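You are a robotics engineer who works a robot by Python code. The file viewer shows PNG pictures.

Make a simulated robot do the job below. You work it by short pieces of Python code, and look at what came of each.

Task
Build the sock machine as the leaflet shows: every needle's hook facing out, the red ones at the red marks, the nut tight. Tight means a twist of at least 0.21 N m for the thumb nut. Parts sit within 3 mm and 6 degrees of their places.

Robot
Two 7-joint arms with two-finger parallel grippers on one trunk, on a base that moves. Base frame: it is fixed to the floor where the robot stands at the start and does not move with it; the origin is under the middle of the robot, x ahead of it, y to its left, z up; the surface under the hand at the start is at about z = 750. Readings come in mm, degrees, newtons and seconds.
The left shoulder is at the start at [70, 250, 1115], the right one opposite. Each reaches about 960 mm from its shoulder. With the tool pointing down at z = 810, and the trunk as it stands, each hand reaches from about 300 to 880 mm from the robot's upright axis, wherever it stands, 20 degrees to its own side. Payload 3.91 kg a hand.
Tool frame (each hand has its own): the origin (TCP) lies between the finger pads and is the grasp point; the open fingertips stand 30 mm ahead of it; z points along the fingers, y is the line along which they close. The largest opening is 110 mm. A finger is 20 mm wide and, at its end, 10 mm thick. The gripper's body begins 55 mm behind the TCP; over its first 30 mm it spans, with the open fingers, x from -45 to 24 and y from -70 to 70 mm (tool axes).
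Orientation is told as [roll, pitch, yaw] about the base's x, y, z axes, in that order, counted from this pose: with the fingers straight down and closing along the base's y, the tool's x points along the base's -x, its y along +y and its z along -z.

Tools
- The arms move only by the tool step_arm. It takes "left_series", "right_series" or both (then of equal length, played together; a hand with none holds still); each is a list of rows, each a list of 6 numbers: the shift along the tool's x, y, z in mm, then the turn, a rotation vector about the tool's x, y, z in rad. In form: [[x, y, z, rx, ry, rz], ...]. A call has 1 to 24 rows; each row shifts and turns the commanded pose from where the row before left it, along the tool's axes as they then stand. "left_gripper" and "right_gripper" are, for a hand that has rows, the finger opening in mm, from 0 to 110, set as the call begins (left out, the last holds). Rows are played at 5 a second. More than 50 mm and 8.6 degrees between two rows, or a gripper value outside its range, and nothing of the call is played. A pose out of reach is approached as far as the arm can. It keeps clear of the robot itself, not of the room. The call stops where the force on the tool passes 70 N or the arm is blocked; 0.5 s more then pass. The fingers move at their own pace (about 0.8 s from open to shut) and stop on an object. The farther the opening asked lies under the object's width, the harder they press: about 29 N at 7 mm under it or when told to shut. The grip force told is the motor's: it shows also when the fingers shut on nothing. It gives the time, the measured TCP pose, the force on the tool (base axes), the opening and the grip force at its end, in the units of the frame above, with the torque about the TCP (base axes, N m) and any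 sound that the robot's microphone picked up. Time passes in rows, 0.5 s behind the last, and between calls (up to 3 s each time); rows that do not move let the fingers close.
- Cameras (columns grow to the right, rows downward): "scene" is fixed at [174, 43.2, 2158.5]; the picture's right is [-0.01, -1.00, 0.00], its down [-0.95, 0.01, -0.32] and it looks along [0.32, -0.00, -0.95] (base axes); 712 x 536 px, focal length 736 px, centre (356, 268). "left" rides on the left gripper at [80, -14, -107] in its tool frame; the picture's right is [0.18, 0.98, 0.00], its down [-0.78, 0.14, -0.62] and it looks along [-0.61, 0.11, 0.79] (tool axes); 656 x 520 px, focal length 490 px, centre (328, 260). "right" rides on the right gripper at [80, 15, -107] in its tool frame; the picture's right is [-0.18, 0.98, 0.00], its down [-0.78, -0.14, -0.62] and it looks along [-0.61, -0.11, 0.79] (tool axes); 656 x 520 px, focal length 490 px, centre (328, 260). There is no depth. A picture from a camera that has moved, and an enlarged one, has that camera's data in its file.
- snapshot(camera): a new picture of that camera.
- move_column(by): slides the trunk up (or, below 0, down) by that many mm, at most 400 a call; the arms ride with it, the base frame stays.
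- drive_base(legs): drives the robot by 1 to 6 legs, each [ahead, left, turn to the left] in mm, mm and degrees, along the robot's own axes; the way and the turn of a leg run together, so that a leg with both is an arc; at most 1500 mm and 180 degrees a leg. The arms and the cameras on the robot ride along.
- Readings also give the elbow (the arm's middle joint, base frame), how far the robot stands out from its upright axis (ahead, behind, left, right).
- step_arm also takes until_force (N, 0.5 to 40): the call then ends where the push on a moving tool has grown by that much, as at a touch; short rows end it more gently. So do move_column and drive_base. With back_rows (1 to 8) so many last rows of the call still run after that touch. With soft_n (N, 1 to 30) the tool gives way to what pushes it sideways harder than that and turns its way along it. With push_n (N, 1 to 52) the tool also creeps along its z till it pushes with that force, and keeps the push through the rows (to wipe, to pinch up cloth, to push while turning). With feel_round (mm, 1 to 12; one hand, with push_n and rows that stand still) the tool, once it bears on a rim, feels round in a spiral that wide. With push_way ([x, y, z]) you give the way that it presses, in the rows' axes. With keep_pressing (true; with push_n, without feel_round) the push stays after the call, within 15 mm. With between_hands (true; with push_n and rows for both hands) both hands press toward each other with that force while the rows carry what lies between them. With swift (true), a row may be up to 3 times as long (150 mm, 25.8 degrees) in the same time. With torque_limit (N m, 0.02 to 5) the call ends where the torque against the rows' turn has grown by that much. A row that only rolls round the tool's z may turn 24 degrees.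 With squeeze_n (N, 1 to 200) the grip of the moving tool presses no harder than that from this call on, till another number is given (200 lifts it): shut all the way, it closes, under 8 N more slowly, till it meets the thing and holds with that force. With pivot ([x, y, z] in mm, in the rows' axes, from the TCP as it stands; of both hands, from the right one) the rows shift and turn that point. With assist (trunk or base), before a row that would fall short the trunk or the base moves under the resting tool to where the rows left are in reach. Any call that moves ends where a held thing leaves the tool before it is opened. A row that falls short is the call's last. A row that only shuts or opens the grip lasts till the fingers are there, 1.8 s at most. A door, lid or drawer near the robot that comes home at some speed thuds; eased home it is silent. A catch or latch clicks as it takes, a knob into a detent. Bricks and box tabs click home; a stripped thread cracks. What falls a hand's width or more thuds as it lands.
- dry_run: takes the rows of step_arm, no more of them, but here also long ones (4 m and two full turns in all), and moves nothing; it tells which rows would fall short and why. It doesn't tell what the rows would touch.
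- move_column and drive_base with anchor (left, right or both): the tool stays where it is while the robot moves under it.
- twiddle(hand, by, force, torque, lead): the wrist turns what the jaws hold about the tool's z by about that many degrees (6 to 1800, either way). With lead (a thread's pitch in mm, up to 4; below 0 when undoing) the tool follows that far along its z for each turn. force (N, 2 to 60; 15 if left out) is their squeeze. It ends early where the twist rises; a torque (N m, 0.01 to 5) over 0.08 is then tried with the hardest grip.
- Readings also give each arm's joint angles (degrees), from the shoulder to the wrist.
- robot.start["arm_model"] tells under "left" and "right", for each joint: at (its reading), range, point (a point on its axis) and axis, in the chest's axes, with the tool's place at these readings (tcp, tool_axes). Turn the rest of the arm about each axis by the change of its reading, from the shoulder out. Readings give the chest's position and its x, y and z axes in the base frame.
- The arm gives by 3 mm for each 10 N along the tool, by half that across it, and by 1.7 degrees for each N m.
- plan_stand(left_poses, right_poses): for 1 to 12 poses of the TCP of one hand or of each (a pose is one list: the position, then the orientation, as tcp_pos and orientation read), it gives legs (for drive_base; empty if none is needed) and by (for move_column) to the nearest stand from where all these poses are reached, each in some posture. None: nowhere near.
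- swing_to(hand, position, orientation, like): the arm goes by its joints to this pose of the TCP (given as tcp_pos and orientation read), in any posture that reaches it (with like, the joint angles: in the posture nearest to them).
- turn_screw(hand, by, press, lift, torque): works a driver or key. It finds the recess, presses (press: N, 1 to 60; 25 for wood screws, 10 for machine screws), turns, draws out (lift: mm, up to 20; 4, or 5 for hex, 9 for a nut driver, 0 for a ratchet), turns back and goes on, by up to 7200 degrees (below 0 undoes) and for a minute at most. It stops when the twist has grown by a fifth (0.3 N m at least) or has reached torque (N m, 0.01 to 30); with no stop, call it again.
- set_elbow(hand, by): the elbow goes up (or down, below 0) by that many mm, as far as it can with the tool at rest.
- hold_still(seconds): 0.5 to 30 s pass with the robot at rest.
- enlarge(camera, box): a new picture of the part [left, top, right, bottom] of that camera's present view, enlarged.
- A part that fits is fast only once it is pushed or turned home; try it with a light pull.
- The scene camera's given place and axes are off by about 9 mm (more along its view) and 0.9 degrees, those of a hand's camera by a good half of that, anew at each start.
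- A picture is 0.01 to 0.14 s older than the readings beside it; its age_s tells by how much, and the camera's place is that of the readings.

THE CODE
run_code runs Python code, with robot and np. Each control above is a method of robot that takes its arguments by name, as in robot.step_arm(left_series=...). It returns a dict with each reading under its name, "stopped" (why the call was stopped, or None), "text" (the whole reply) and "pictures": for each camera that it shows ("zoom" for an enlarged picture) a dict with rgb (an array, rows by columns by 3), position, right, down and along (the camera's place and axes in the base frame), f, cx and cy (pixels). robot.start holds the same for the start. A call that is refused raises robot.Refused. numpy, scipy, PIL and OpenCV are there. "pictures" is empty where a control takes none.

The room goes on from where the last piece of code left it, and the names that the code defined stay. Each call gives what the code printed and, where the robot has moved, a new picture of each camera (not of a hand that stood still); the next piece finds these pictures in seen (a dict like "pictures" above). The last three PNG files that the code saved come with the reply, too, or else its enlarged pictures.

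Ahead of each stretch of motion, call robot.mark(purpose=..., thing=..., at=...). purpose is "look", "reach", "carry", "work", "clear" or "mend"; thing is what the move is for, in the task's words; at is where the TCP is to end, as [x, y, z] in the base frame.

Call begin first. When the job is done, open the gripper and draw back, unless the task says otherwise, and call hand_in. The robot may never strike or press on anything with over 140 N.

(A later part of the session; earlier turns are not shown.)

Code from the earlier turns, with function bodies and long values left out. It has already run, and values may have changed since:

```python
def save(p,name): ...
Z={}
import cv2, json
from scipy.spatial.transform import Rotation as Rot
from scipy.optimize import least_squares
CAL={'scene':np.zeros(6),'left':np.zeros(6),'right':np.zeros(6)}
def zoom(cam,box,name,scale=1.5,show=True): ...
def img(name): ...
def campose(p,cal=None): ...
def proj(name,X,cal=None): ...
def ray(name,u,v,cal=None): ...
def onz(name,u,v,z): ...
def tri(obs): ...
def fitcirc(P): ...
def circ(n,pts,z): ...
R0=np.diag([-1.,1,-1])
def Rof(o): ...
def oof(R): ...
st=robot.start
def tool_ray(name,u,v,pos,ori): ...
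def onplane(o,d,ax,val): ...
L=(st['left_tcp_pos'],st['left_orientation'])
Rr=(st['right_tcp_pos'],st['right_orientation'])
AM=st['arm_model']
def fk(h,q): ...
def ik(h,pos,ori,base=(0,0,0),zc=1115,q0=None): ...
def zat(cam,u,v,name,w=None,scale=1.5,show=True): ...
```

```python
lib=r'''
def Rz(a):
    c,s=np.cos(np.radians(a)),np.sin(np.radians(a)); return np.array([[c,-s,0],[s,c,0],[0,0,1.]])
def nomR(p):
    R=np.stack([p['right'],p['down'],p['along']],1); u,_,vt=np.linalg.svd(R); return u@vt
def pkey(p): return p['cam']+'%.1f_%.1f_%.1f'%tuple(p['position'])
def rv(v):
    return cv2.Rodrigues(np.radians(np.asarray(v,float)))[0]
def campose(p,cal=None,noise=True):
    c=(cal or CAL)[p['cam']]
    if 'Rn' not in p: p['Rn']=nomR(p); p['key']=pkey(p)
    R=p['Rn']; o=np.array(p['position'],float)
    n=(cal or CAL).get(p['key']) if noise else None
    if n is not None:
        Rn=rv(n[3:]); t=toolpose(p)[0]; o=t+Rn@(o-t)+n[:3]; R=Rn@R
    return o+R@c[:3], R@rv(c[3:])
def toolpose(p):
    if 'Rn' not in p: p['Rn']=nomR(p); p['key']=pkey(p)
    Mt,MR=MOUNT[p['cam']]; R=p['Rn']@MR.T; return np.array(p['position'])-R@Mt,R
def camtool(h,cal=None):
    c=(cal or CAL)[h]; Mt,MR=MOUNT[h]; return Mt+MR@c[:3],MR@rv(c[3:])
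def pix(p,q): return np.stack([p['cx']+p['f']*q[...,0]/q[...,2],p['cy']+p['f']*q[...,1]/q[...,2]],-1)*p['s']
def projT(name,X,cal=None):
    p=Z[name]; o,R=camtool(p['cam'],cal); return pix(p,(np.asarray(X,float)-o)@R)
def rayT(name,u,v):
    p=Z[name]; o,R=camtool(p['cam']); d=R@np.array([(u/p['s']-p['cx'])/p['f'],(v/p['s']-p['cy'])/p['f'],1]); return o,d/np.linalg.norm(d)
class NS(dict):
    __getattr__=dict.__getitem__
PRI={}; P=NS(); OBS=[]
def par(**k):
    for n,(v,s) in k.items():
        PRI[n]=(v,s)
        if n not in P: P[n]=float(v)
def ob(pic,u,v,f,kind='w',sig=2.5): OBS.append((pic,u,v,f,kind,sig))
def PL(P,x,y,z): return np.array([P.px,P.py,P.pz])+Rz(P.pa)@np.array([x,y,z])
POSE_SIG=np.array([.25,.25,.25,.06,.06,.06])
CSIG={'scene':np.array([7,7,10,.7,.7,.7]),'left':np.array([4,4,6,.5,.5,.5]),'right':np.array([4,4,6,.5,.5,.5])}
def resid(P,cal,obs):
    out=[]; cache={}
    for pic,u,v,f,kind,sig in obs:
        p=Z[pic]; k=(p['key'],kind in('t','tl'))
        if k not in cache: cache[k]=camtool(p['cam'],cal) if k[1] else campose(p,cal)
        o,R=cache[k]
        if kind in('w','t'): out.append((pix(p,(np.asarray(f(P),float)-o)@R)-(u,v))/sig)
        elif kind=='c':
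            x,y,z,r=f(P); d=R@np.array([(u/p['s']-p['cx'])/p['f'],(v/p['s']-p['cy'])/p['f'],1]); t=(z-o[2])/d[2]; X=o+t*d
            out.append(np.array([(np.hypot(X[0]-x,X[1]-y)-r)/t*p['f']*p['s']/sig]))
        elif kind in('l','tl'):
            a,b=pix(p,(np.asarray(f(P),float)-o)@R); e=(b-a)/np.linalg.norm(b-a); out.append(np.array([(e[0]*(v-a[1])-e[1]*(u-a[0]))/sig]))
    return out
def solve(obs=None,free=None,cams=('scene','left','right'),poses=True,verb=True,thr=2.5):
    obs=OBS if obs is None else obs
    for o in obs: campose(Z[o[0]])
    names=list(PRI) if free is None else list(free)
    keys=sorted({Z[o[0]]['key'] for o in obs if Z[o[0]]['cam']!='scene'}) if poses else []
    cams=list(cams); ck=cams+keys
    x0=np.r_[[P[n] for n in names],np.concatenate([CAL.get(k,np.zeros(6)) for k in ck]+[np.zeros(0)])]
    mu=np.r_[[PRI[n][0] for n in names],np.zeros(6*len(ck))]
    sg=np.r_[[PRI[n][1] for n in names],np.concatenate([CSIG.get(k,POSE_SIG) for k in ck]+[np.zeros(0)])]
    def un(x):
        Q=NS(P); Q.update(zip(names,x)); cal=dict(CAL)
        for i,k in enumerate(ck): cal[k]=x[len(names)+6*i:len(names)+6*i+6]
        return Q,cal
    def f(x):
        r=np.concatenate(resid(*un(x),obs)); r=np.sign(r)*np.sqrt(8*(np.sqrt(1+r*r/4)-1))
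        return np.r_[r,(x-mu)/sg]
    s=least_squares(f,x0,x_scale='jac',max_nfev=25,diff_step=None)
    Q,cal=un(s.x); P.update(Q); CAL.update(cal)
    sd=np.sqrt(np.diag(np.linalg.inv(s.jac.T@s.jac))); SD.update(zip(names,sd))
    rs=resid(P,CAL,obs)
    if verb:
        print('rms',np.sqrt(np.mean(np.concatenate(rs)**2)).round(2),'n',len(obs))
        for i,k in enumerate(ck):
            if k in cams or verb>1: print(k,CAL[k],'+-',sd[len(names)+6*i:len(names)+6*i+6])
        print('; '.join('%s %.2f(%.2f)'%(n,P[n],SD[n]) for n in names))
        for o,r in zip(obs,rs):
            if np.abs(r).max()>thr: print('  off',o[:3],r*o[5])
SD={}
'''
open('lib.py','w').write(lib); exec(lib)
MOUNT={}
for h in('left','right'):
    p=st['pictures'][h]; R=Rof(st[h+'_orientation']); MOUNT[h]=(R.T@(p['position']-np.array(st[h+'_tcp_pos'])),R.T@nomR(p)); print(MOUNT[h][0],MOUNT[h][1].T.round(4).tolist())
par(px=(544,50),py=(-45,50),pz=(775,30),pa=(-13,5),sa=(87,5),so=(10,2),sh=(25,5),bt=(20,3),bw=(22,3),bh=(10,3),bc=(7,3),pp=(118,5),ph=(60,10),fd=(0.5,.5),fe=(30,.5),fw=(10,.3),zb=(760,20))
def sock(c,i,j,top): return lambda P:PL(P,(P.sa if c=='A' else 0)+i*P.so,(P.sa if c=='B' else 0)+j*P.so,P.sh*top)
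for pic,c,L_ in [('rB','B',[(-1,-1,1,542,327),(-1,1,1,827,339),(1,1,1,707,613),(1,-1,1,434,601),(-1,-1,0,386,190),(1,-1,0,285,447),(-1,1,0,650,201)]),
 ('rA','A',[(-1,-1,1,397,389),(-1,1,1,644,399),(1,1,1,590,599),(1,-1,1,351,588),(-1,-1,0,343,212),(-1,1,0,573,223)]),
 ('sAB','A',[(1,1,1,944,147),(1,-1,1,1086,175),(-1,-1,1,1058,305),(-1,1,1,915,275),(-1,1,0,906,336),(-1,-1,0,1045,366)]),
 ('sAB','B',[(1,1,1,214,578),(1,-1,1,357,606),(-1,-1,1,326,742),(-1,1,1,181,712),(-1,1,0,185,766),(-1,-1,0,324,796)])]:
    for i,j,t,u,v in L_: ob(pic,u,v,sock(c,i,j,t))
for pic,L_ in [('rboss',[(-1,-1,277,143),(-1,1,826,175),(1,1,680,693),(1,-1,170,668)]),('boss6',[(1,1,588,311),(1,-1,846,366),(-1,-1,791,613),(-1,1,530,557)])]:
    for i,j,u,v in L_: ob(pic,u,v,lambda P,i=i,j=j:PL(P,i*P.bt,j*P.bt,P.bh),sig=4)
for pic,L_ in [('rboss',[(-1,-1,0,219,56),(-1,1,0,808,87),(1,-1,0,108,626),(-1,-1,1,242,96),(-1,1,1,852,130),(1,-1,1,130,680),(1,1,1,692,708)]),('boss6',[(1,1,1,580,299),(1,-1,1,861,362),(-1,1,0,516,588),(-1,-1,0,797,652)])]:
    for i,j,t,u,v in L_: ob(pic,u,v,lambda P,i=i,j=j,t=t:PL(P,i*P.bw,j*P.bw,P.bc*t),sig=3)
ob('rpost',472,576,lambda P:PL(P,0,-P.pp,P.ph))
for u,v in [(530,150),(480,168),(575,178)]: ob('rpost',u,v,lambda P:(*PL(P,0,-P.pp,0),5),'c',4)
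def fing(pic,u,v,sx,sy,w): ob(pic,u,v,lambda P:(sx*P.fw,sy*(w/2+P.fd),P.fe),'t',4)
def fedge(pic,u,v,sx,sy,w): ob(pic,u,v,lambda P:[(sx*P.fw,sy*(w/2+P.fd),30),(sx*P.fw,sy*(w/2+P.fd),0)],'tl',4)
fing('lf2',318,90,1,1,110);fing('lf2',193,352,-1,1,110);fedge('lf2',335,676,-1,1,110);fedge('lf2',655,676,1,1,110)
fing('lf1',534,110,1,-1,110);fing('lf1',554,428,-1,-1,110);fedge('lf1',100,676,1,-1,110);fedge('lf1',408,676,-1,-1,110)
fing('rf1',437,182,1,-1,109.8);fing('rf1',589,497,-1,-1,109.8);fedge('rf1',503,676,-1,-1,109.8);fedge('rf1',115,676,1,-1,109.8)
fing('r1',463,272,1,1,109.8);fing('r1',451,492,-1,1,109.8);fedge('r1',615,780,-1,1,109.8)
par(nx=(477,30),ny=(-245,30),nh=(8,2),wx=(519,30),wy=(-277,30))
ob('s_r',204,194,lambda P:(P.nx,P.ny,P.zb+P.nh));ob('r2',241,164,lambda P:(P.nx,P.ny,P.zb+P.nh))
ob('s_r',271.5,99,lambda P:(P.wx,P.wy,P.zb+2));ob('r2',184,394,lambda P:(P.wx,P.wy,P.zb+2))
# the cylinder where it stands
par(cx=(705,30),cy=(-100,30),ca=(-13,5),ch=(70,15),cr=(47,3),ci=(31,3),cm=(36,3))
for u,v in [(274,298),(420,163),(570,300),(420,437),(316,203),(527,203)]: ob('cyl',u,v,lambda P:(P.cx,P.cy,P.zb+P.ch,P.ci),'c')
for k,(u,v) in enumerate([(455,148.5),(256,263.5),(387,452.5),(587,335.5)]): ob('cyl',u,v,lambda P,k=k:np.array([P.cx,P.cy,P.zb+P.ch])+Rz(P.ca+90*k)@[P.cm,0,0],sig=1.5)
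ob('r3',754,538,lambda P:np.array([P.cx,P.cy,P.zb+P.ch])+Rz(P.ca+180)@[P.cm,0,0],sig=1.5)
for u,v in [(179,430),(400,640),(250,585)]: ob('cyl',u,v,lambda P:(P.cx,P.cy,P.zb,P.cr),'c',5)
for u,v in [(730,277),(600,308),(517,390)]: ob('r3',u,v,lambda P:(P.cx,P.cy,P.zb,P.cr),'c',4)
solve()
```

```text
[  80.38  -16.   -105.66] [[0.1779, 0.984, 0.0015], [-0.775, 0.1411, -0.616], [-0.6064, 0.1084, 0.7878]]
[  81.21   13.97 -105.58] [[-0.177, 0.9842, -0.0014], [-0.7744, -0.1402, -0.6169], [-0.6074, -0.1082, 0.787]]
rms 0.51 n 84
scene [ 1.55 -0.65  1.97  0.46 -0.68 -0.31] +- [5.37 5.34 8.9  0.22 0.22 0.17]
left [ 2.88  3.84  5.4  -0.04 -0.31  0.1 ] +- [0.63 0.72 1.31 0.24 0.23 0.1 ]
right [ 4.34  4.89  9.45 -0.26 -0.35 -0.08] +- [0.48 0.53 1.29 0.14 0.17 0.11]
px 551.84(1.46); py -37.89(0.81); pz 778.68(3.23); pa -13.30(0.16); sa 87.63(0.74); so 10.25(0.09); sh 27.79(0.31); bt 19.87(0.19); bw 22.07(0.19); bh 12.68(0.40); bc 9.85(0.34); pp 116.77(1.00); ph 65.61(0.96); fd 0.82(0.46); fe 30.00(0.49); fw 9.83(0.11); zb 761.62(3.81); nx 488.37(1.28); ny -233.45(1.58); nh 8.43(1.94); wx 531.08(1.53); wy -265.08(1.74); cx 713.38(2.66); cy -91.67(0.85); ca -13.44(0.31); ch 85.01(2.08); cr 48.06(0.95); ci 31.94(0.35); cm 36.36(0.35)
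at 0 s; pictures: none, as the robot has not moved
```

```python
for n in ['R0','rB','rpost','L0','lf1']: print(n,Z[n]['position'],Z[n]['along'].round(4).tolist())
r=robot.snapshot(camera='right'); print(r.keys()); print(r['text'])
r=robot.dry_run(right_series=[[-100,0,10,0,0,0.1]]); print(r.keys()); print(r['text'])
```

```text
R0 [ 403.7 -112.5 1114.4] [0.6058, -0.1106, -0.7879]
rB [ 403.7 -112.5 1114.4] [0.6058, -0.1106, -0.7879]
rpost [ 403.7 -112.5 1114.4] [0.6058, -0.1106, -0.7879]
L0 [ 482.5  240.2 1212.3] [0.605, 0.1084, -0.7888]
lf1 [ 482.5  240.2 1212.3] [0.605, 0.1084, -0.7888]
dict_keys(['stopped', 'text', 'taken', 'pictures'])
taken
dict_keys(['stopped', 'text', 'every row is in reach', 'pictures'])
every row is in reach
at 0 s; pictures: scene
```

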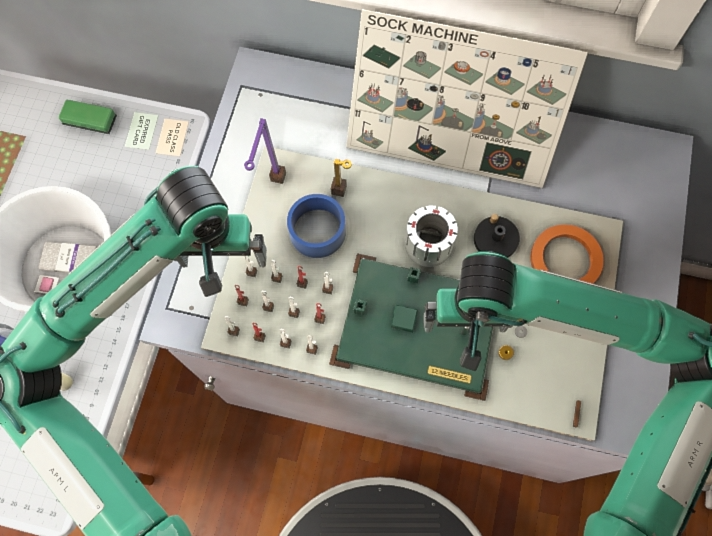

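```python
lib2=r'''
LAST=dict(robot.start); LOG=[]; CMD={}
def upd(r,show=True,hands=('left','right')):
    for k,v in r.items():
        if k not in('pictures','text'): LAST[k]=v
    LOG.append({k:v for k,v in r.items() if k!='pictures'})
    if show: print(r['text'] if show>1 else brief(r,hands))
    return r
def brief(r,hands=('left','right')):
    s='t %s stopped %s'%(r.get('time'),r.get('stopped'))
    for h in hands:
        if h+'_tcp_pos' in r: s+='\n %s %s %s F%s T%s w %s g %s q %s'%(h,r[h+'_tcp_pos'],r[h+'_orientation'],r.get(h+'_wrist_force'),r.get(h+'_wrist_torque'),r.get(h+'_gripper_width'),r.get(h+'_grasp_force'),np.round(r.get(h+'_joint angles',[0])).astype(int).tolist())
    known=('_tcp_pos','_orientation','_wrist_force','_wrist_torque','_gripper_width','_grasp_force','_joint angles','_elbow')
    for l in r['text'].split('\n'):
        k=l.split(':')[0]
        if not(k.endswith(known) or k in('time','trunk travel left (down, up)','robot x, y, heading','stands out','chest position','chest axes')): s+='\n  | '+l
    return s
def cur(h): return np.array(LAST[h+'_tcp_pos'],float),Rof(LAST[h+'_orientation'])
def yawof(R): return oof(R)[2]
def rows_from(p,R,poses):
    out=[]
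    for q,Q in poses:
        out.append([float(x) for x in np.r_[R.T@(q-p),Rot.from_matrix(R.T@Q).as_rotvec()]]); p,R=q,Q
    return out
def dense(p,R,wps,blend=25):
    # waypoints: (pos, yaw[, (roll,pitch)]); yaw is unwrapped and taken as given
    o=oof(R); y=o[2]
    W=[np.r_[p,o[0],o[1],y]]
    for w in wps: W.append(np.r_[np.array(w[0],float),(w[2] if len(w)>2 else (0,0)),w[1]])
    return np.array(W)
def sample(W,v=40,a=7.5,blend=25,n=None,ramp=2.0,endramp=None):
    pts=[W[0]]
    for i in range(1,len(W)-1):
        d0=np.linalg.norm(W[i][:3]-W[i-1][:3]); d1=np.linalg.norm(W[i+1][:3]-W[i][:3])
        b=blend[i-1] if hasattr(blend,'__len__') else blend
        A=W[i]+(W[i-1]-W[i])*min(.5,b/max(d0,1e-6)); B=W[i]+(W[i+1]-W[i])*min(.5,b/max(d1,1e-6))
        for t in np.linspace(0,1,12): pts.append((1-t)**2*A+2*t*(1-t)*W[i]+t*t*B)
    pts.append(W[-1]); pts=np.array(pts); d=np.diff(pts,axis=0)
    c=np.maximum(np.linalg.norm(d[:,:3],axis=1)/v,np.linalg.norm(d[:,3:],axis=1)/a)+1e-9; s=np.r_[0,np.cumsum(c)]
    er=ramp if endramp is None else endramp
    def prof(n):
        k=np.arange(n)+.5; return np.minimum(1,np.minimum((k+.3)/(ramp+1e-6),(n-k+.1)/(er+1e-6)))
    if n is None:
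        n=1
        while prof(n).sum()<s[-1]: n+=1
    u=np.cumsum(prof(n)); u=u/u[-1]*s[-1]
    X=np.stack([np.interp(u,s,pts[:,j]) for j in range(6)],1)
    return [(x[:3],Rof(x[3:])) for x in X]
def mkrows(h,wps,y0=None,start=None,**k):
    p,R=start or cur(h); W=dense(p,R,wps)
    ref=YAW[h] if y0 is None else y0
    W[0,5]+=360*np.round((ref-W[0,5])/360)
    return rows_from(p,R,sample(W,**k))
YAW={'left':0,'right':0}
def keep(r,name):
    for c,p in r['pictures'].items(): Z[name+c[0].upper()]=dict(p,s=1,cam=c)
def go(h,wps,grip=None,hold=0,show=True,dry=False,opts={},**k):
    rows=mkrows(h,wps,**k)+[[0]*6]*hold
    if dry:
        for i in range(0,len(rows),24)[:1]: print(len(rows),robot.dry_run(**{h+'_series':rows[:24]})['text'])
        return rows
    assert len(rows)<=24,len(rows)
    kw={h+'_series':rows}; kw.update(opts)
    if grip is not None: kw[h+'_gripper']=grip
    r=robot.step_arm(**kw); YAW[h]=wps[-1][1]
    return upd(r,show,(h,))
def campos(h):
    p=dict(robot.snapshot(camera=h)['pictures'][h],s=1,cam=h); return p
def mountchk(h):
    p=campos(h); t,R=cur(h); print('mount',R.T@(p['position']-t),Rot.from_matrix((R.T@nomR(p))@MOUNT[h][1].T).as_rotvec(degrees=True))
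'''
open('lib2.py','w').write(lib2); exec(lib2)
robot.mark(purpose='reach',thing='needle cylinder',at=[713,-92,845])
go('right',[([615,-105,975],-7)],show=2)
mountchk('right')
```

```text
time: 2.3
left_tcp_pos: [562.6, 255.6, 1105.5]
left_orientation: [0.0, 0.1, 0.0]
left_wrist_force: [0.3, -0.1, -0.2]
left_wrist_torque: [-0.01, -0.01, 0.0]
left_gripper_width: 110.0
left_grasp_force: 0.1
left_joint angles: [92.3, 45.9, -65.4, 101.1, 97.1, -115.3, 57.2]
left_elbow: [360.0, 521.5, 1137.1]
right_tcp_pos: [613.4, -106.8, 975.4]
right_orientation: [0.1, 0.0, -6.8]
right_wrist_force: [0.0, -0.1, -0.1]
right_wrist_torque: [-0.01, -0.04, 0.0]
right_gripper_width: 109.8
right_grasp_force: 0.0
right_joint angles: [88.5, 28.9, -80.3, 93.0, -91.2, 98.7, -109.4]
right_elbow: [427.9, -426.2, 1111.2]
right joints allow a turn about the tool's z of: [280.0, -60.0]
trunk travel left (down, up): [-550.0, 390.0]
robot x, y, heading: [-1.3, 1.6, 0.3]
stands out: [666.0, 290.0, 609.0, 501.0]
chest position: [4.9, 0.6, 1117.4]
chest axes: [[1.0, 0.0, -0.0043], [0.0, 1.0, -0.0005], [0.0043, 0.0005, 1.0]]
mount [  79.76   15.35 -107.57] [0.09 0.02 0.11]
at 2 s; pictures: scene, right
```

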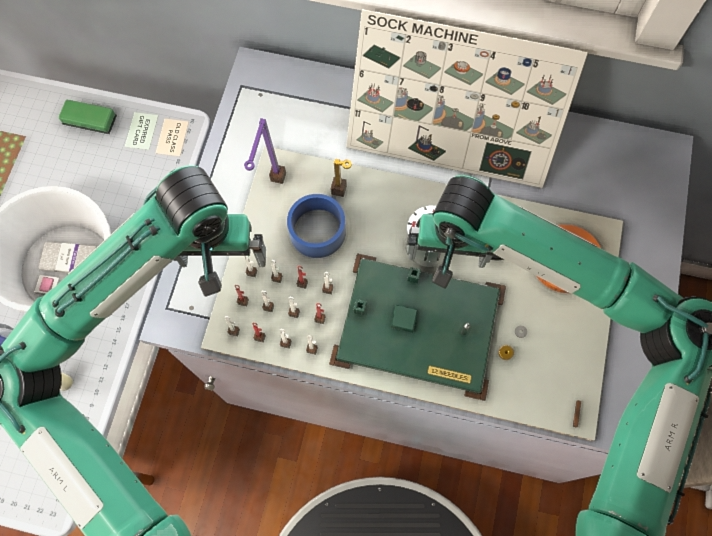

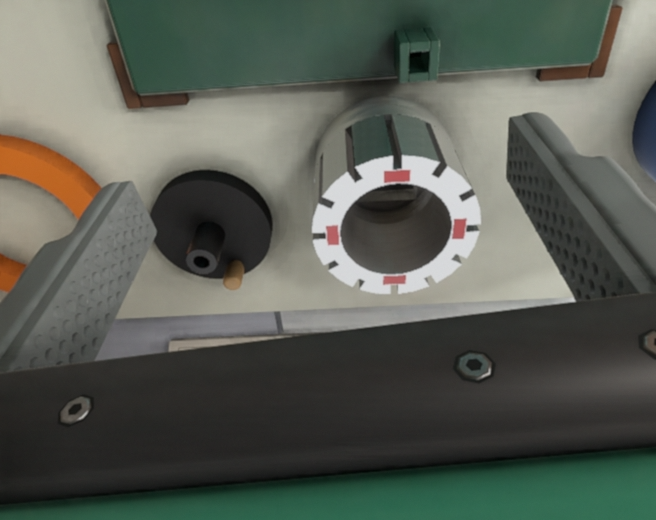

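```python
p=campos('left'); print(p['position'],p['along'].round(4).tolist()); mountchk('left')
p=campos('right'); print(p['position'],p['along'].round(4).tolist(), seen['right']['position'])
zat('right',418,55,'r2A',110); zat('right',397,200,'r2cyl',260,1.8); zat('scene',485,335,'spost',90,1.5)
```

```text
[ 483.   240.2 1213.3] [0.6023, 0.1093, -0.7907]
mount [  79.79  -15.4  -107.66] [-0.01  0.18 -0.07]
[ 536.   -82.3 1083. ] [0.5897, -0.1803, -0.7872] [ 536.   -82.3 1083. ]
at 2 s; pictures: r2A.png, r2cyl.png, spost.png
```

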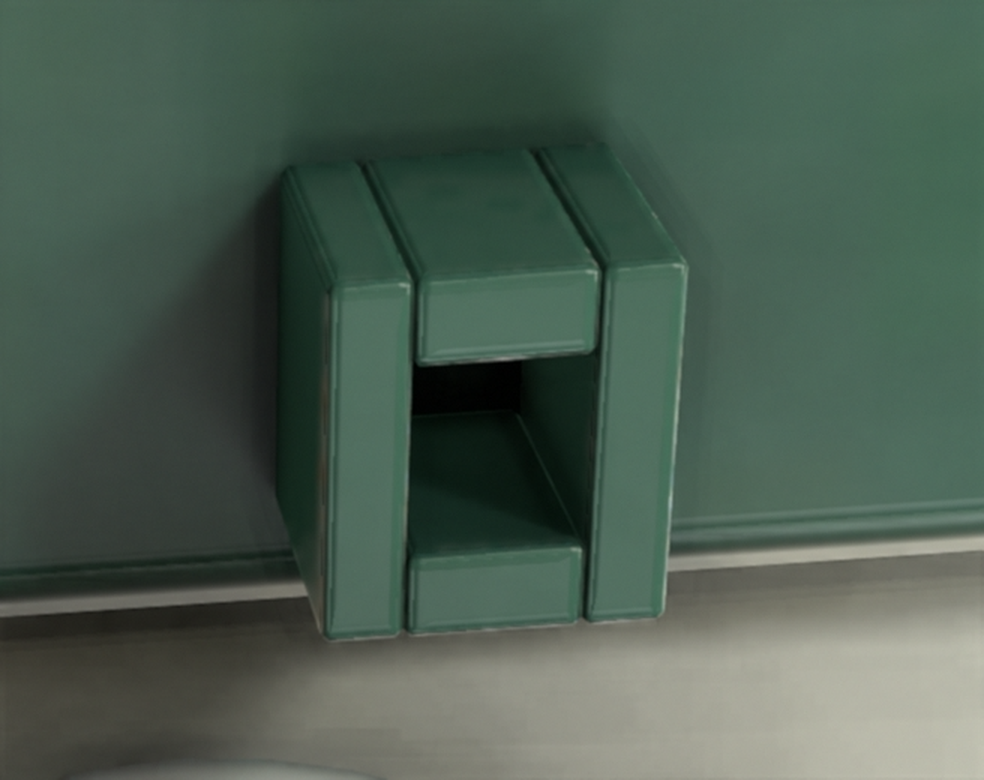

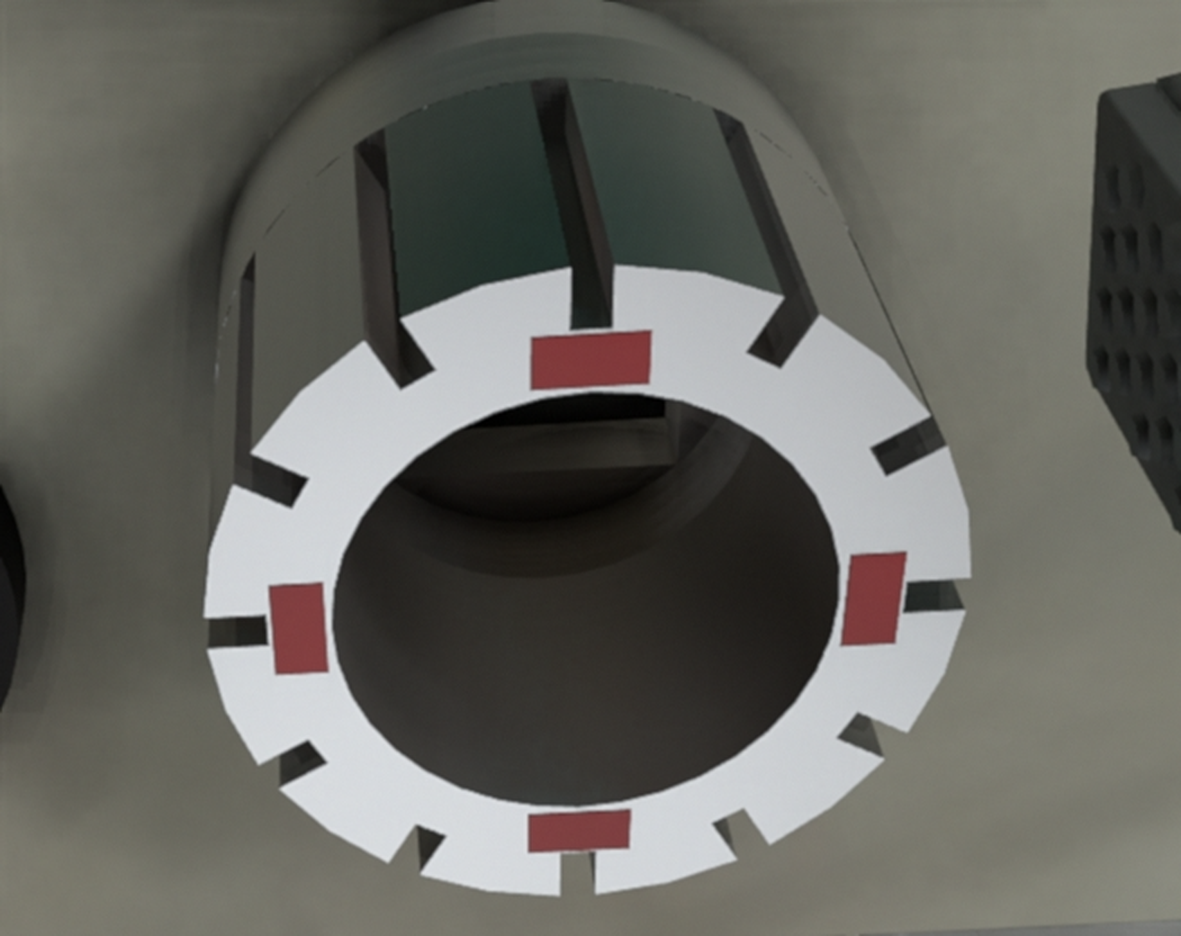

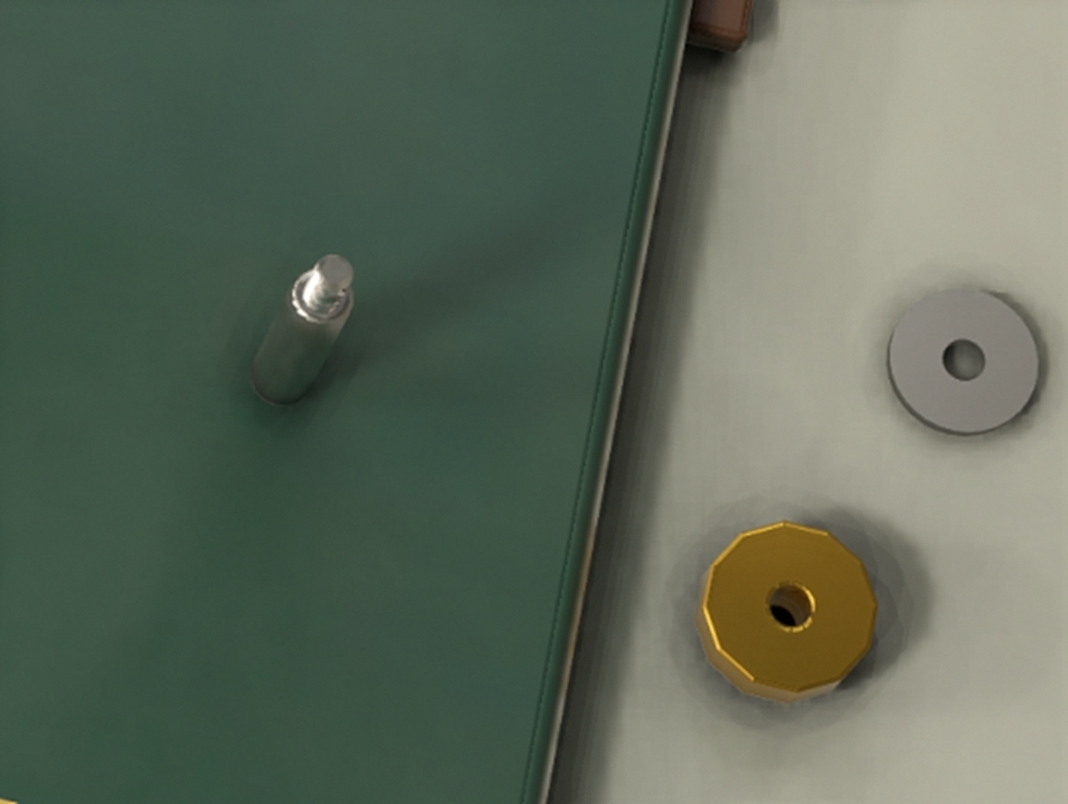

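```python
Z['L1']=campos('left')
def gray(n): return cv2.cvtColor(np.asarray(Z[n]['rgb']).astype(np.uint8),cv2.COLOR_RGB2GRAY)
pts=np.float32([[143,30],[203,58],[262,80],[316,104],[346,38],[248,275],[460,46],[514,53],[80,95],[475,366],[160,368]]).reshape(-1,1,2)
q,_,_=cv2.calcOpticalFlowPyrLK(gray('L0'),gray('L1'),pts,None,winSize=(25,25))
for a,b in zip(pts[:,0],q[:,0]):
    X=onz('L0',*a,775); print(a,b-a,proj('L1',X)-a)
```

```text
[143.  30.] [-0.84 -0.12] [-0.04  0.71]
[203.  58.] [-0.54 -0.06] [-0.19  0.71]
[262.  80.] [-0.71  0.08] [-0.33  0.73]
[316. 104.] [-0.61  0.09] [-0.46  0.74]
[346.  38.] [-0.74 -0.12] [-0.48  0.93]
[248. 275.] [-0.6  0.1] [-0.56  0.61]
[460.  46.] [-0.46 -0.14] [-0.82  1.05]
[514.  53.] [-0.6   0.07] [-1.    1.09]
[80. 95.] [-0.68 -0.24] [-0.12  0.51]
[475. 366.] [-0.16  0.07] [-0.74  0.84]
[160. 368.] [-0.04  0.01] [-0.75  0.75]
at 2 s; pictures: none, as the robot has not moved
```

```python
def mk(sg):
    a=np.radians(10.25); c,s=np.cos(a),np.sin(a); t=.616; u=np.sqrt(1-t*t)
    return np.array([80.2,sg*14.5,-107]),np.array([[-sg*s,c,0],[-u*c,-sg*u*s,-t],[-t*c,-sg*t*s,u]]).T
MOUNT={'left':mk(-1),'right':mk(1)}
POSE_SIG=np.array([.6,.6,.6,.1,.1,.1])
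for i,j,t,u,v in [(-1,-1,1,329,286),(-1,1,1,689,262),(1,1,1,665,618),(1,-1,1,324,641),(-1,-1,0,283,166),(-1,1,0,607,142),(1,-1,0,275,493)]: ob('r2A',u,v,sock('A',i,j,t))
ob('spost',334,272,lambda P:PL(P,0,-P.pp,P.ph))
for u,v in [(282,405),(253,385)]: ob('spost',u,v,lambda P:(*PL(P,0,-P.pp,0),5),'c',4)
ob('spost',964,359,lambda P:(P.wx,P.wy,P.zb+2)); ob('spost',791,606,lambda P:(P.nx,P.ny,P.zb+P.nh))
par(sw=(2.4,1),sr=(40,2),sro=(47.5,2))
def CY(P,k,r,t,z=0): return np.array([P.cx,P.cy,P.zb+P.ch+z])+Rz(P.ca+30*k)@[r,t,0]
SL={6:[(571,266),(615,264),(570,329),(612,327)],3:[(971,577),(965,609),(907,581),(904,612)],9:[(208,650),(204,618),(267,646),(265,615)],0:[(596,895),(560,896),(595,851),(561,853)],5:[(784,296),(820,314),(747,351),(781,368)],7:[(365,341),(400,319),(401,388),(434,369)],4:[(931,414),(948,446),(871,448),(886,475)],8:[(233,485),(251,453),(292,507),(308,477)],10:[(279,789),(258,765),(327,763),(308,740)],2:[(908,732),(884,759),(858,712),(837,738)]}
for k,L_ in SL.items():
    for (o_,s_),(u,v) in zip([(1,1),(1,-1),(0,1),(0,-1)],L_): ob('r2cyl',u,v,lambda P,k=k,o_=o_,s_=s_:CY(P,k,P.sro if o_ else P.sr,s_*P.sw),sig=2)
for k,(u,v) in {6:(591,360),3:(873.5,598.5),9:(298.5,628.5),0:(579.5,831)}.items(): ob('r2cyl',u,v,lambda P,k=k:CY(P,k,P.cm,0),sig=1.5)
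for u,v in [(333,620),(839,580),(600,392),(575,806)]: ob('r2cyl',u,v,lambda P:(P.cx,P.cy,P.zb+P.ch,P.ci),'c')
for u,v in [(400,32),(300,110),(240,195),(700,35)]: ob('r2cyl',u,v,lambda P:(P.cx,P.cy,P.zb,P.cr),'c',4)
par(sd=(50,10))
for k,s_,u,v in [(6,1,531,80),(6,-1,569,78),(7,1,355,148),(7,-1,385,128),(5,1,715,109),(5,-1,743,122)]: ob('r2cyl',u,v,lambda P,k=k,s_=s_:CY(P,k,P.sro,s_*P.sw,-P.sd),sig=3)
solve(verb=2)
```

```text
rms 0.49 n 154
scene [ 3.41 -1.73  6.57  0.36 -0.71 -0.26] +- [4.65 4.46 6.04 0.18 0.19 0.15]
left [ 1.43  2.76  5.91 -0.02 -0.38  0.06] +- [0.64 0.72 1.3  0.24 0.23 0.1 ]
right [ 3.82  3.44  9.73 -0.31 -0.31 -0.04] +- [0.39 0.47 1.28 0.11 0.13 0.1 ]
left482.5_240.2_1212.3 [ 0.  0. -0.  0. -0.  0.] +- [0.6 0.6 0.6 0.1 0.1 0.1]
right403.7_-112.5_1114.4 [-0.05 -0.29  0.25 -0.03  0.01 -0.05] +- [0.54 0.49 0.5  0.08 0.09 0.08]
right536.0_-82.3_1083.0 [ 0.02  0.31 -0.23  0.03 -0.01  0.02] +- [0.54 0.49 0.5  0.08 0.09 0.09]
px 550.53(0.91); py -38.75(0.62); pz 779.38(2.24); pa -13.35(0.15); sa 87.26(0.46); so 10.23(0.06); sh 27.78(0.23); bt 19.78(0.14); bw 21.97(0.13); bh 12.63(0.38); bc 9.82(0.32); pp 116.29(0.63); ph 65.14(0.76); fd 0.91(0.45); fe 29.96(0.49); fw 9.84(0.11); zb 762.12(2.77); nx 487.30(1.01); ny -233.30(1.19); nh 8.66(1.82); wx 529.85(1.06); wy -265.27(1.25); cx 711.44(1.49); cy -92.46(0.64); ca -13.49(0.16); ch 84.74(1.63); cr 47.79(0.59); ci 31.80(0.22); cm 36.19(0.23); sw 2.42(0.04); sr 40.26(0.25); sro 48.05(0.30); sd 54.14(0.55)
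at 2 s; pictures: none, as the robot has not moved
```

```python
go('right',[([P.cx,P.cy,915],P.ca),([P.cx,P.cy,838],P.ca)],blend=35,v=35)
mountchk('right')
zoom('right',[100,130,560,400],'r3cyl',1.8)
```

```text
t 4.2 stopped None
 right [711.9, -87.9, 839.5] [0.5, -0.1, -13.2] F[1.7, 7.3, 3.9] T[0.18, -0.11, -0.03] w 109.8 g 0.6 q [80, 18, -86, 68, -99, 87, -118]
  | right joints allow a turn about the tool's z of: [290.0, -50.0]
mount [  80.35   15.83 -106.51] [ 0.11  0.   -0.05]
at 4 s; pictures: scene, right, r3cyl.png
```

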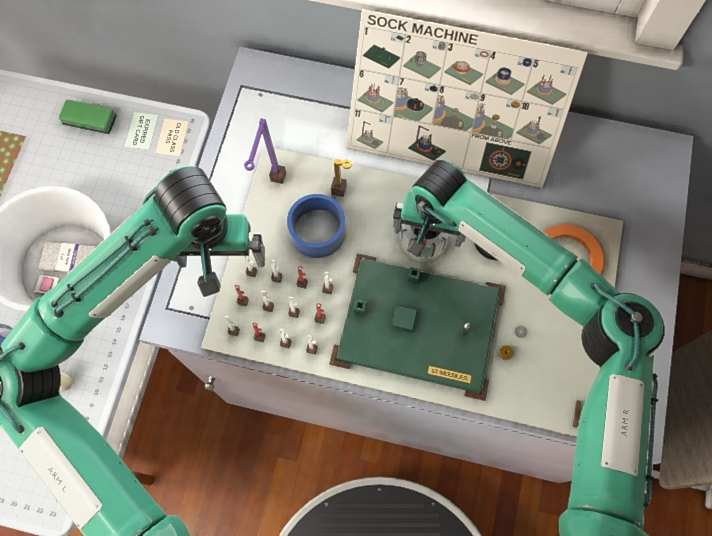

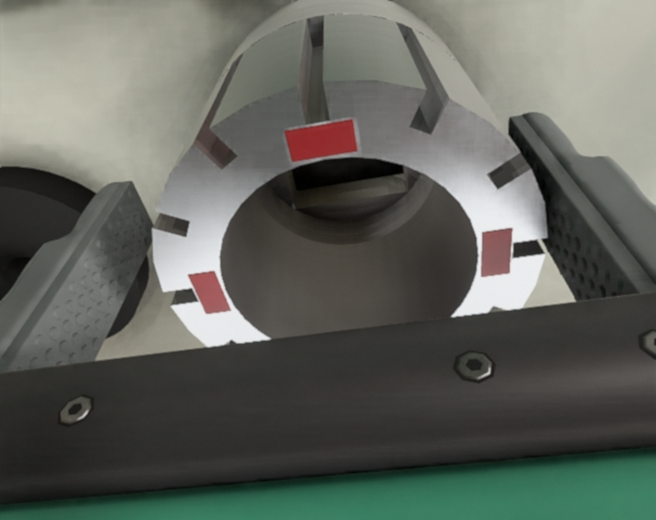

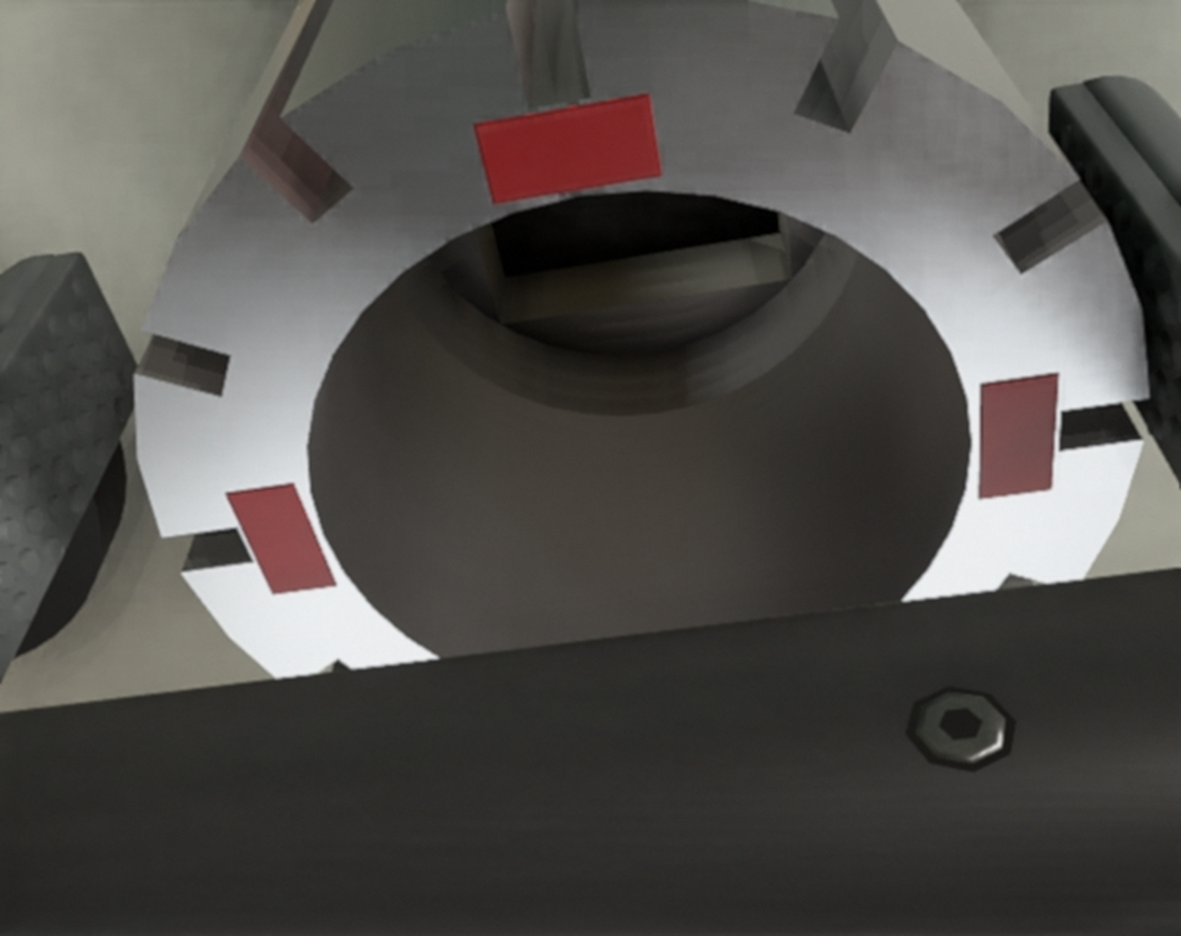

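```python
print(LOG[-1]['text'])
p=campos('right'); print(toolpose(p)[0],oof(toolpose(p)[1])); print(toolpose(Z['r3cyl'])[0])
zat('scene',440,225,'s3',130,1.5)
zoom('right',[0,130,260,380],'r3l',1.4)
for k,(u,v) in {6:(568,149),3:(1018,436),9:(282,540)}.items():
    print(k,proj('r3cyl',CY(P,k,P.cm,0)),(u,v),onz('r3cyl',u,v,P.zb+P.ch),CY(P,k,P.cm,0))
```

```text
time: 4.2
left_tcp_pos: [562.0, 257.6, 1105.6]
left_orientation: [-0.1, 0.1, 0.0]
left_wrist_force: [0.4, 0.7, -0.1]
left_wrist_torque: [0.02, -0.01, 0.0]
left_gripper_width: 110.0
left_grasp_force: 0.1
left_joint angles: [92.3, 45.8, -65.4, 101.2, 97.1, -115.3, 57.2]
left_elbow: [360.0, 521.5, 1137.1]
right_tcp_pos: [711.9, -87.9, 839.5]
right_orientation: [0.5, -0.1, -13.2]
right_wrist_force: [1.7, 7.3, 3.9]
right_wrist_torque: [0.18, -0.11, -0.03]
right_gripper_width: 109.8
right_grasp_force: 0.6
right_joint angles: [79.9, 18.5, -85.6, 67.9, -99.4, 86.8, -117.5]
right_elbow: [449.3, -358.6, 1048.5]
right joints allow a turn about the tool's z of: [290.0, -50.0]
trunk travel left (down, up): [-550.0, 390.0]
robot x, y, heading: [-1.3, 1.7, 0.3]
stands out: [766.0, 290.0, 610.0, 433.0]
chest position: [4.2, 2.2, 1116.8]
chest axes: [[1.0, 0.0007, -0.0045], [-0.0007, 1.0, -0.0017], [0.0045, 0.0017, 1.0]]
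[712.04 -86.71 839.04] [  0.39  -0.1  -13.15]
[712.04 -86.71 839.04]
6 [392.3  100.72] (568, 149) [685.37 -73.15 846.86] [676.24 -84.02 846.86]
3 [877.96 405.23] (1018, 436) [728.65 -46.16 846.86] [719.88 -57.27 846.86]
9 [134.87 510.35] (282, 540) [ 712.17 -116.53  846.86] [ 703.   -127.66  846.86]
at 4 s; pictures: s3.png, r3l.png
```

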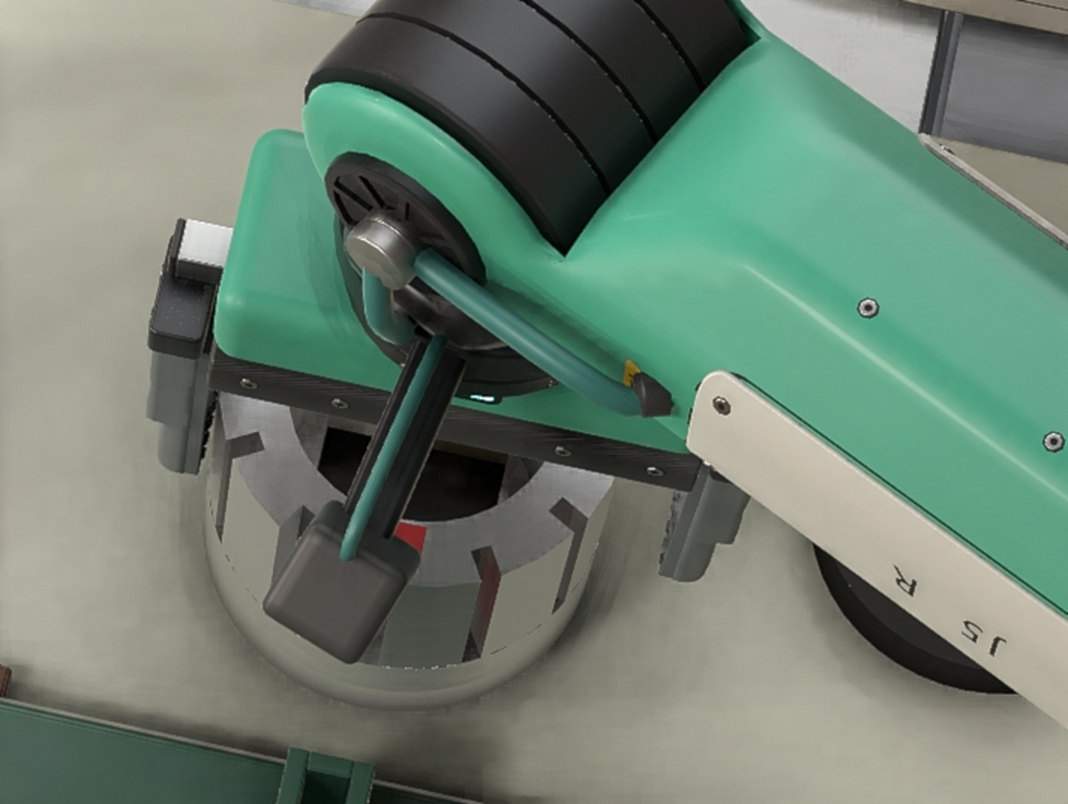

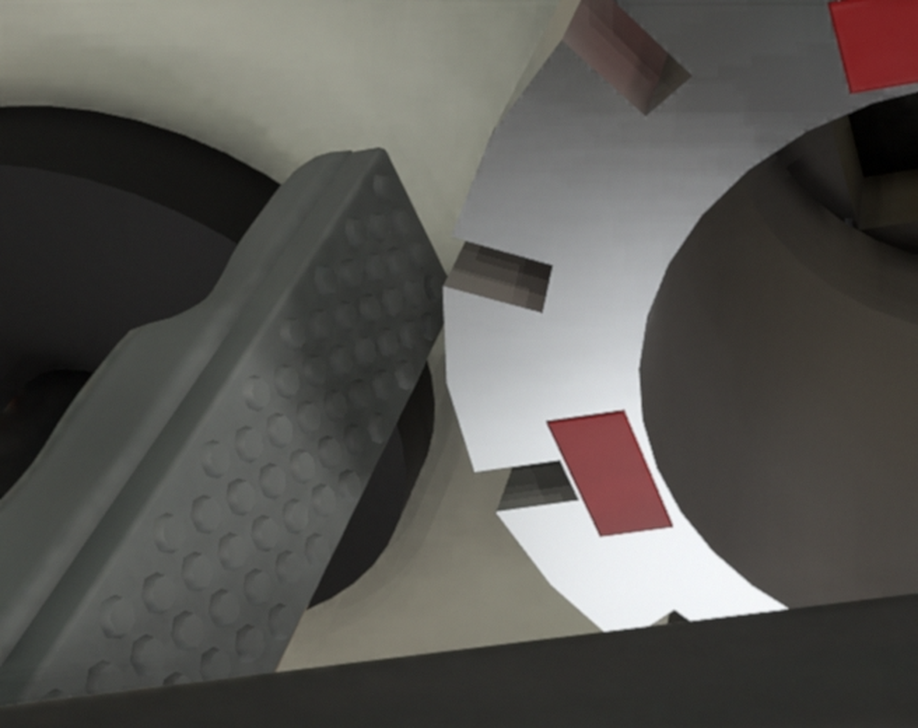

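```python
from PIL import ImageDraw
def overlay(name,lines,out=None,col=(255,255,0),tool=False,pts=()):
    im=img(name); d=ImageDraw.Draw(im)
    for l in lines:
        q=(projT if tool else proj)(name,np.array(l,float)); d.line([tuple(x) for x in q-0.5],fill=col,width=1)
    for x in pts:
        q=(projT if tool else proj)(name,np.array(x,float))-0.5; d.ellipse([q[0]-2,q[1]-2,q[0]+2,q[1]+2],outline=(255,0,255))
    im.save((out or name)+'.png'); return im
def circle(x,y,z,r,n=72): a=np.linspace(0,2*np.pi,n+1); return np.c_[x+r*np.cos(a),y+r*np.sin(a),np.full(n+1,z)]
t,R=toolpose(Z['r3cyl'])
def fingerlines(t,R,w):
    return [[t+R@np.array(v) for v in [(10,s*w/2,0),(10,s*w/2,30),(-10,s*w/2,30),(-10,s*w/2,0)]] for s in(1,-1)]
overlay('s3',[circle(P.cx,P.cy,P.zb,48),circle(P.cx,P.cy,P.zb+P.ch,48),circle(P.cx,P.cy,P.zb+P.ch,32)]+fingerlines(t,R,110))
overlay('cyl',[circle(P.cx,P.cy,P.zb,48),circle(P.cx,P.cy,P.zb+P.ch,48),circle(P.cx,P.cy,P.zb+P.ch,32)])
print(np.abs(np.array(Z['s3']['position'])-Z['cyl']['position']))
```

```text
[0. 0. 0.]
at 4 s; pictures: s3.png, cyl.png
```

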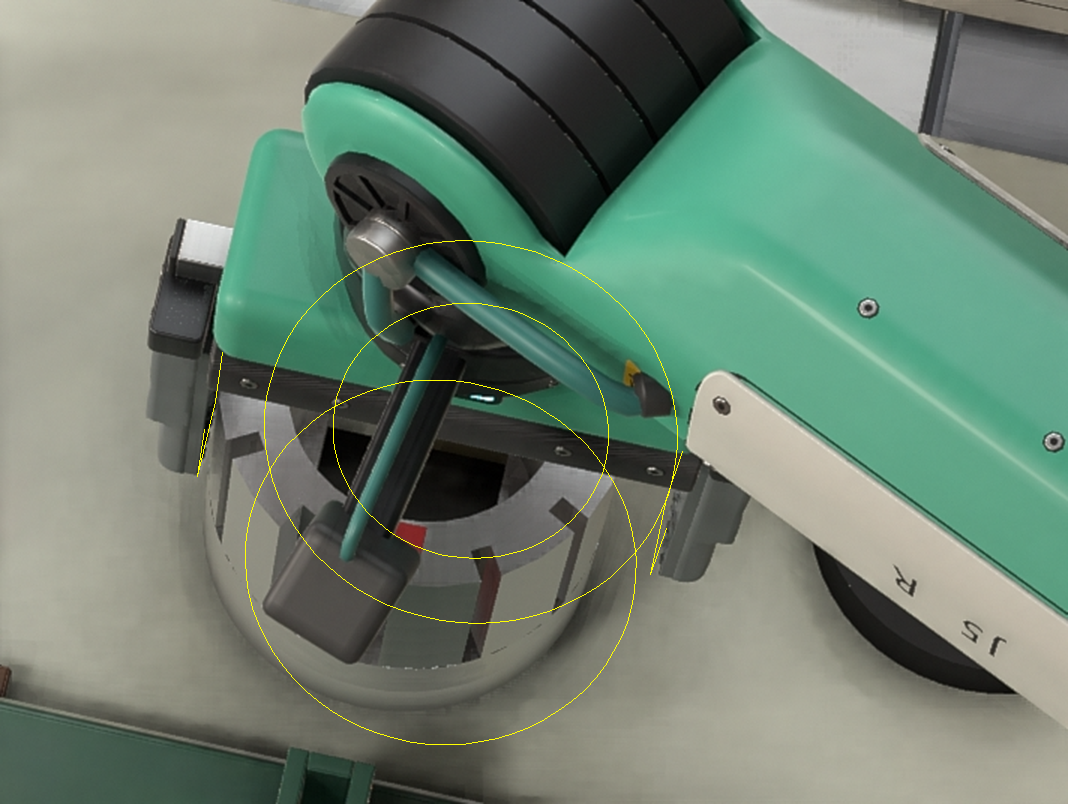

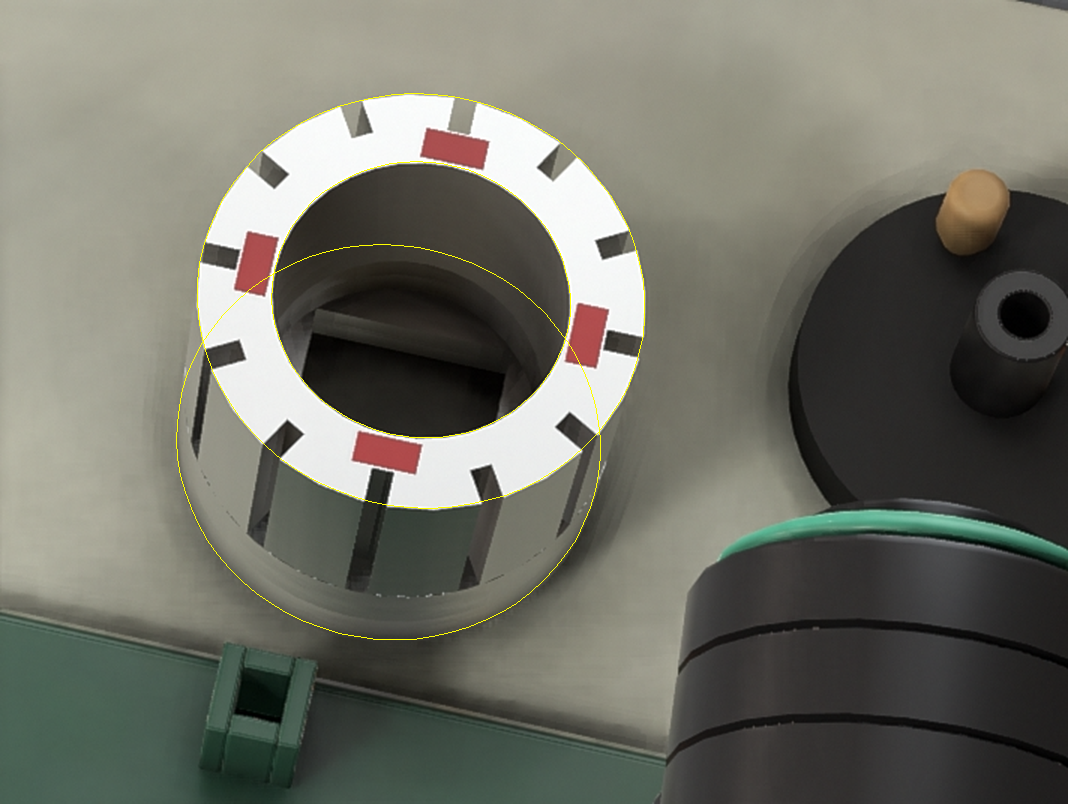

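```python
def stepw(h,d,n=2,dyaw=0,hold=0,grip=None,show=True,drot=None,**opts):
    # world-frame shift in n eased rows
    p,R=cur(h); w=np.sin((np.arange(n)+.5)/n*np.pi); u=np.cumsum(w)/w.sum()
    if opts.get('until_force'): u=np.arange(1,n+1)/n
    rr=np.array([0,0,dyaw],float)+(0 if drot is None else np.array(drot,float))
    rows=rows_from(p,R,[(p+np.array(d,float)*k,rv(rr*k)@R) for k in u])+[[0]*6]*hold
    kw={h+'_series':rows}; kw.update(opts)
    if grip is not None: kw[h+'_gripper']=grip
    YAW[h]+=dyaw
    return upd(robot.step_arm(**kw),show,(h,))
robot.mark(purpose='reach',thing='needle cylinder',at=[720,-81,838])
stepw('right',[7.8,7.5,0],3)
p=zoom('right',[100,90,560,370],'r4cyl',1.8); print(toolpose(p)[0],oof(toolpose(p)[1]))
```

```text
t 5.2 stopped None
 right [717.2, -84.1, 837.8] [0.0, -0.1, -13.4] F[0.2, -0.1, -0.9] T[0.01, -0.01, -0.01] w 109.8 g 0.1 q [80, 17, -86, 65, -100, 87, -118]
  | right joints allow a turn about the tool's z of: [290.0, -50.0]
[718.52 -84.69 838.08] [ -0.04  -0.19 -13.35]
at 5 s; pictures: scene, right, r4cyl.png
```

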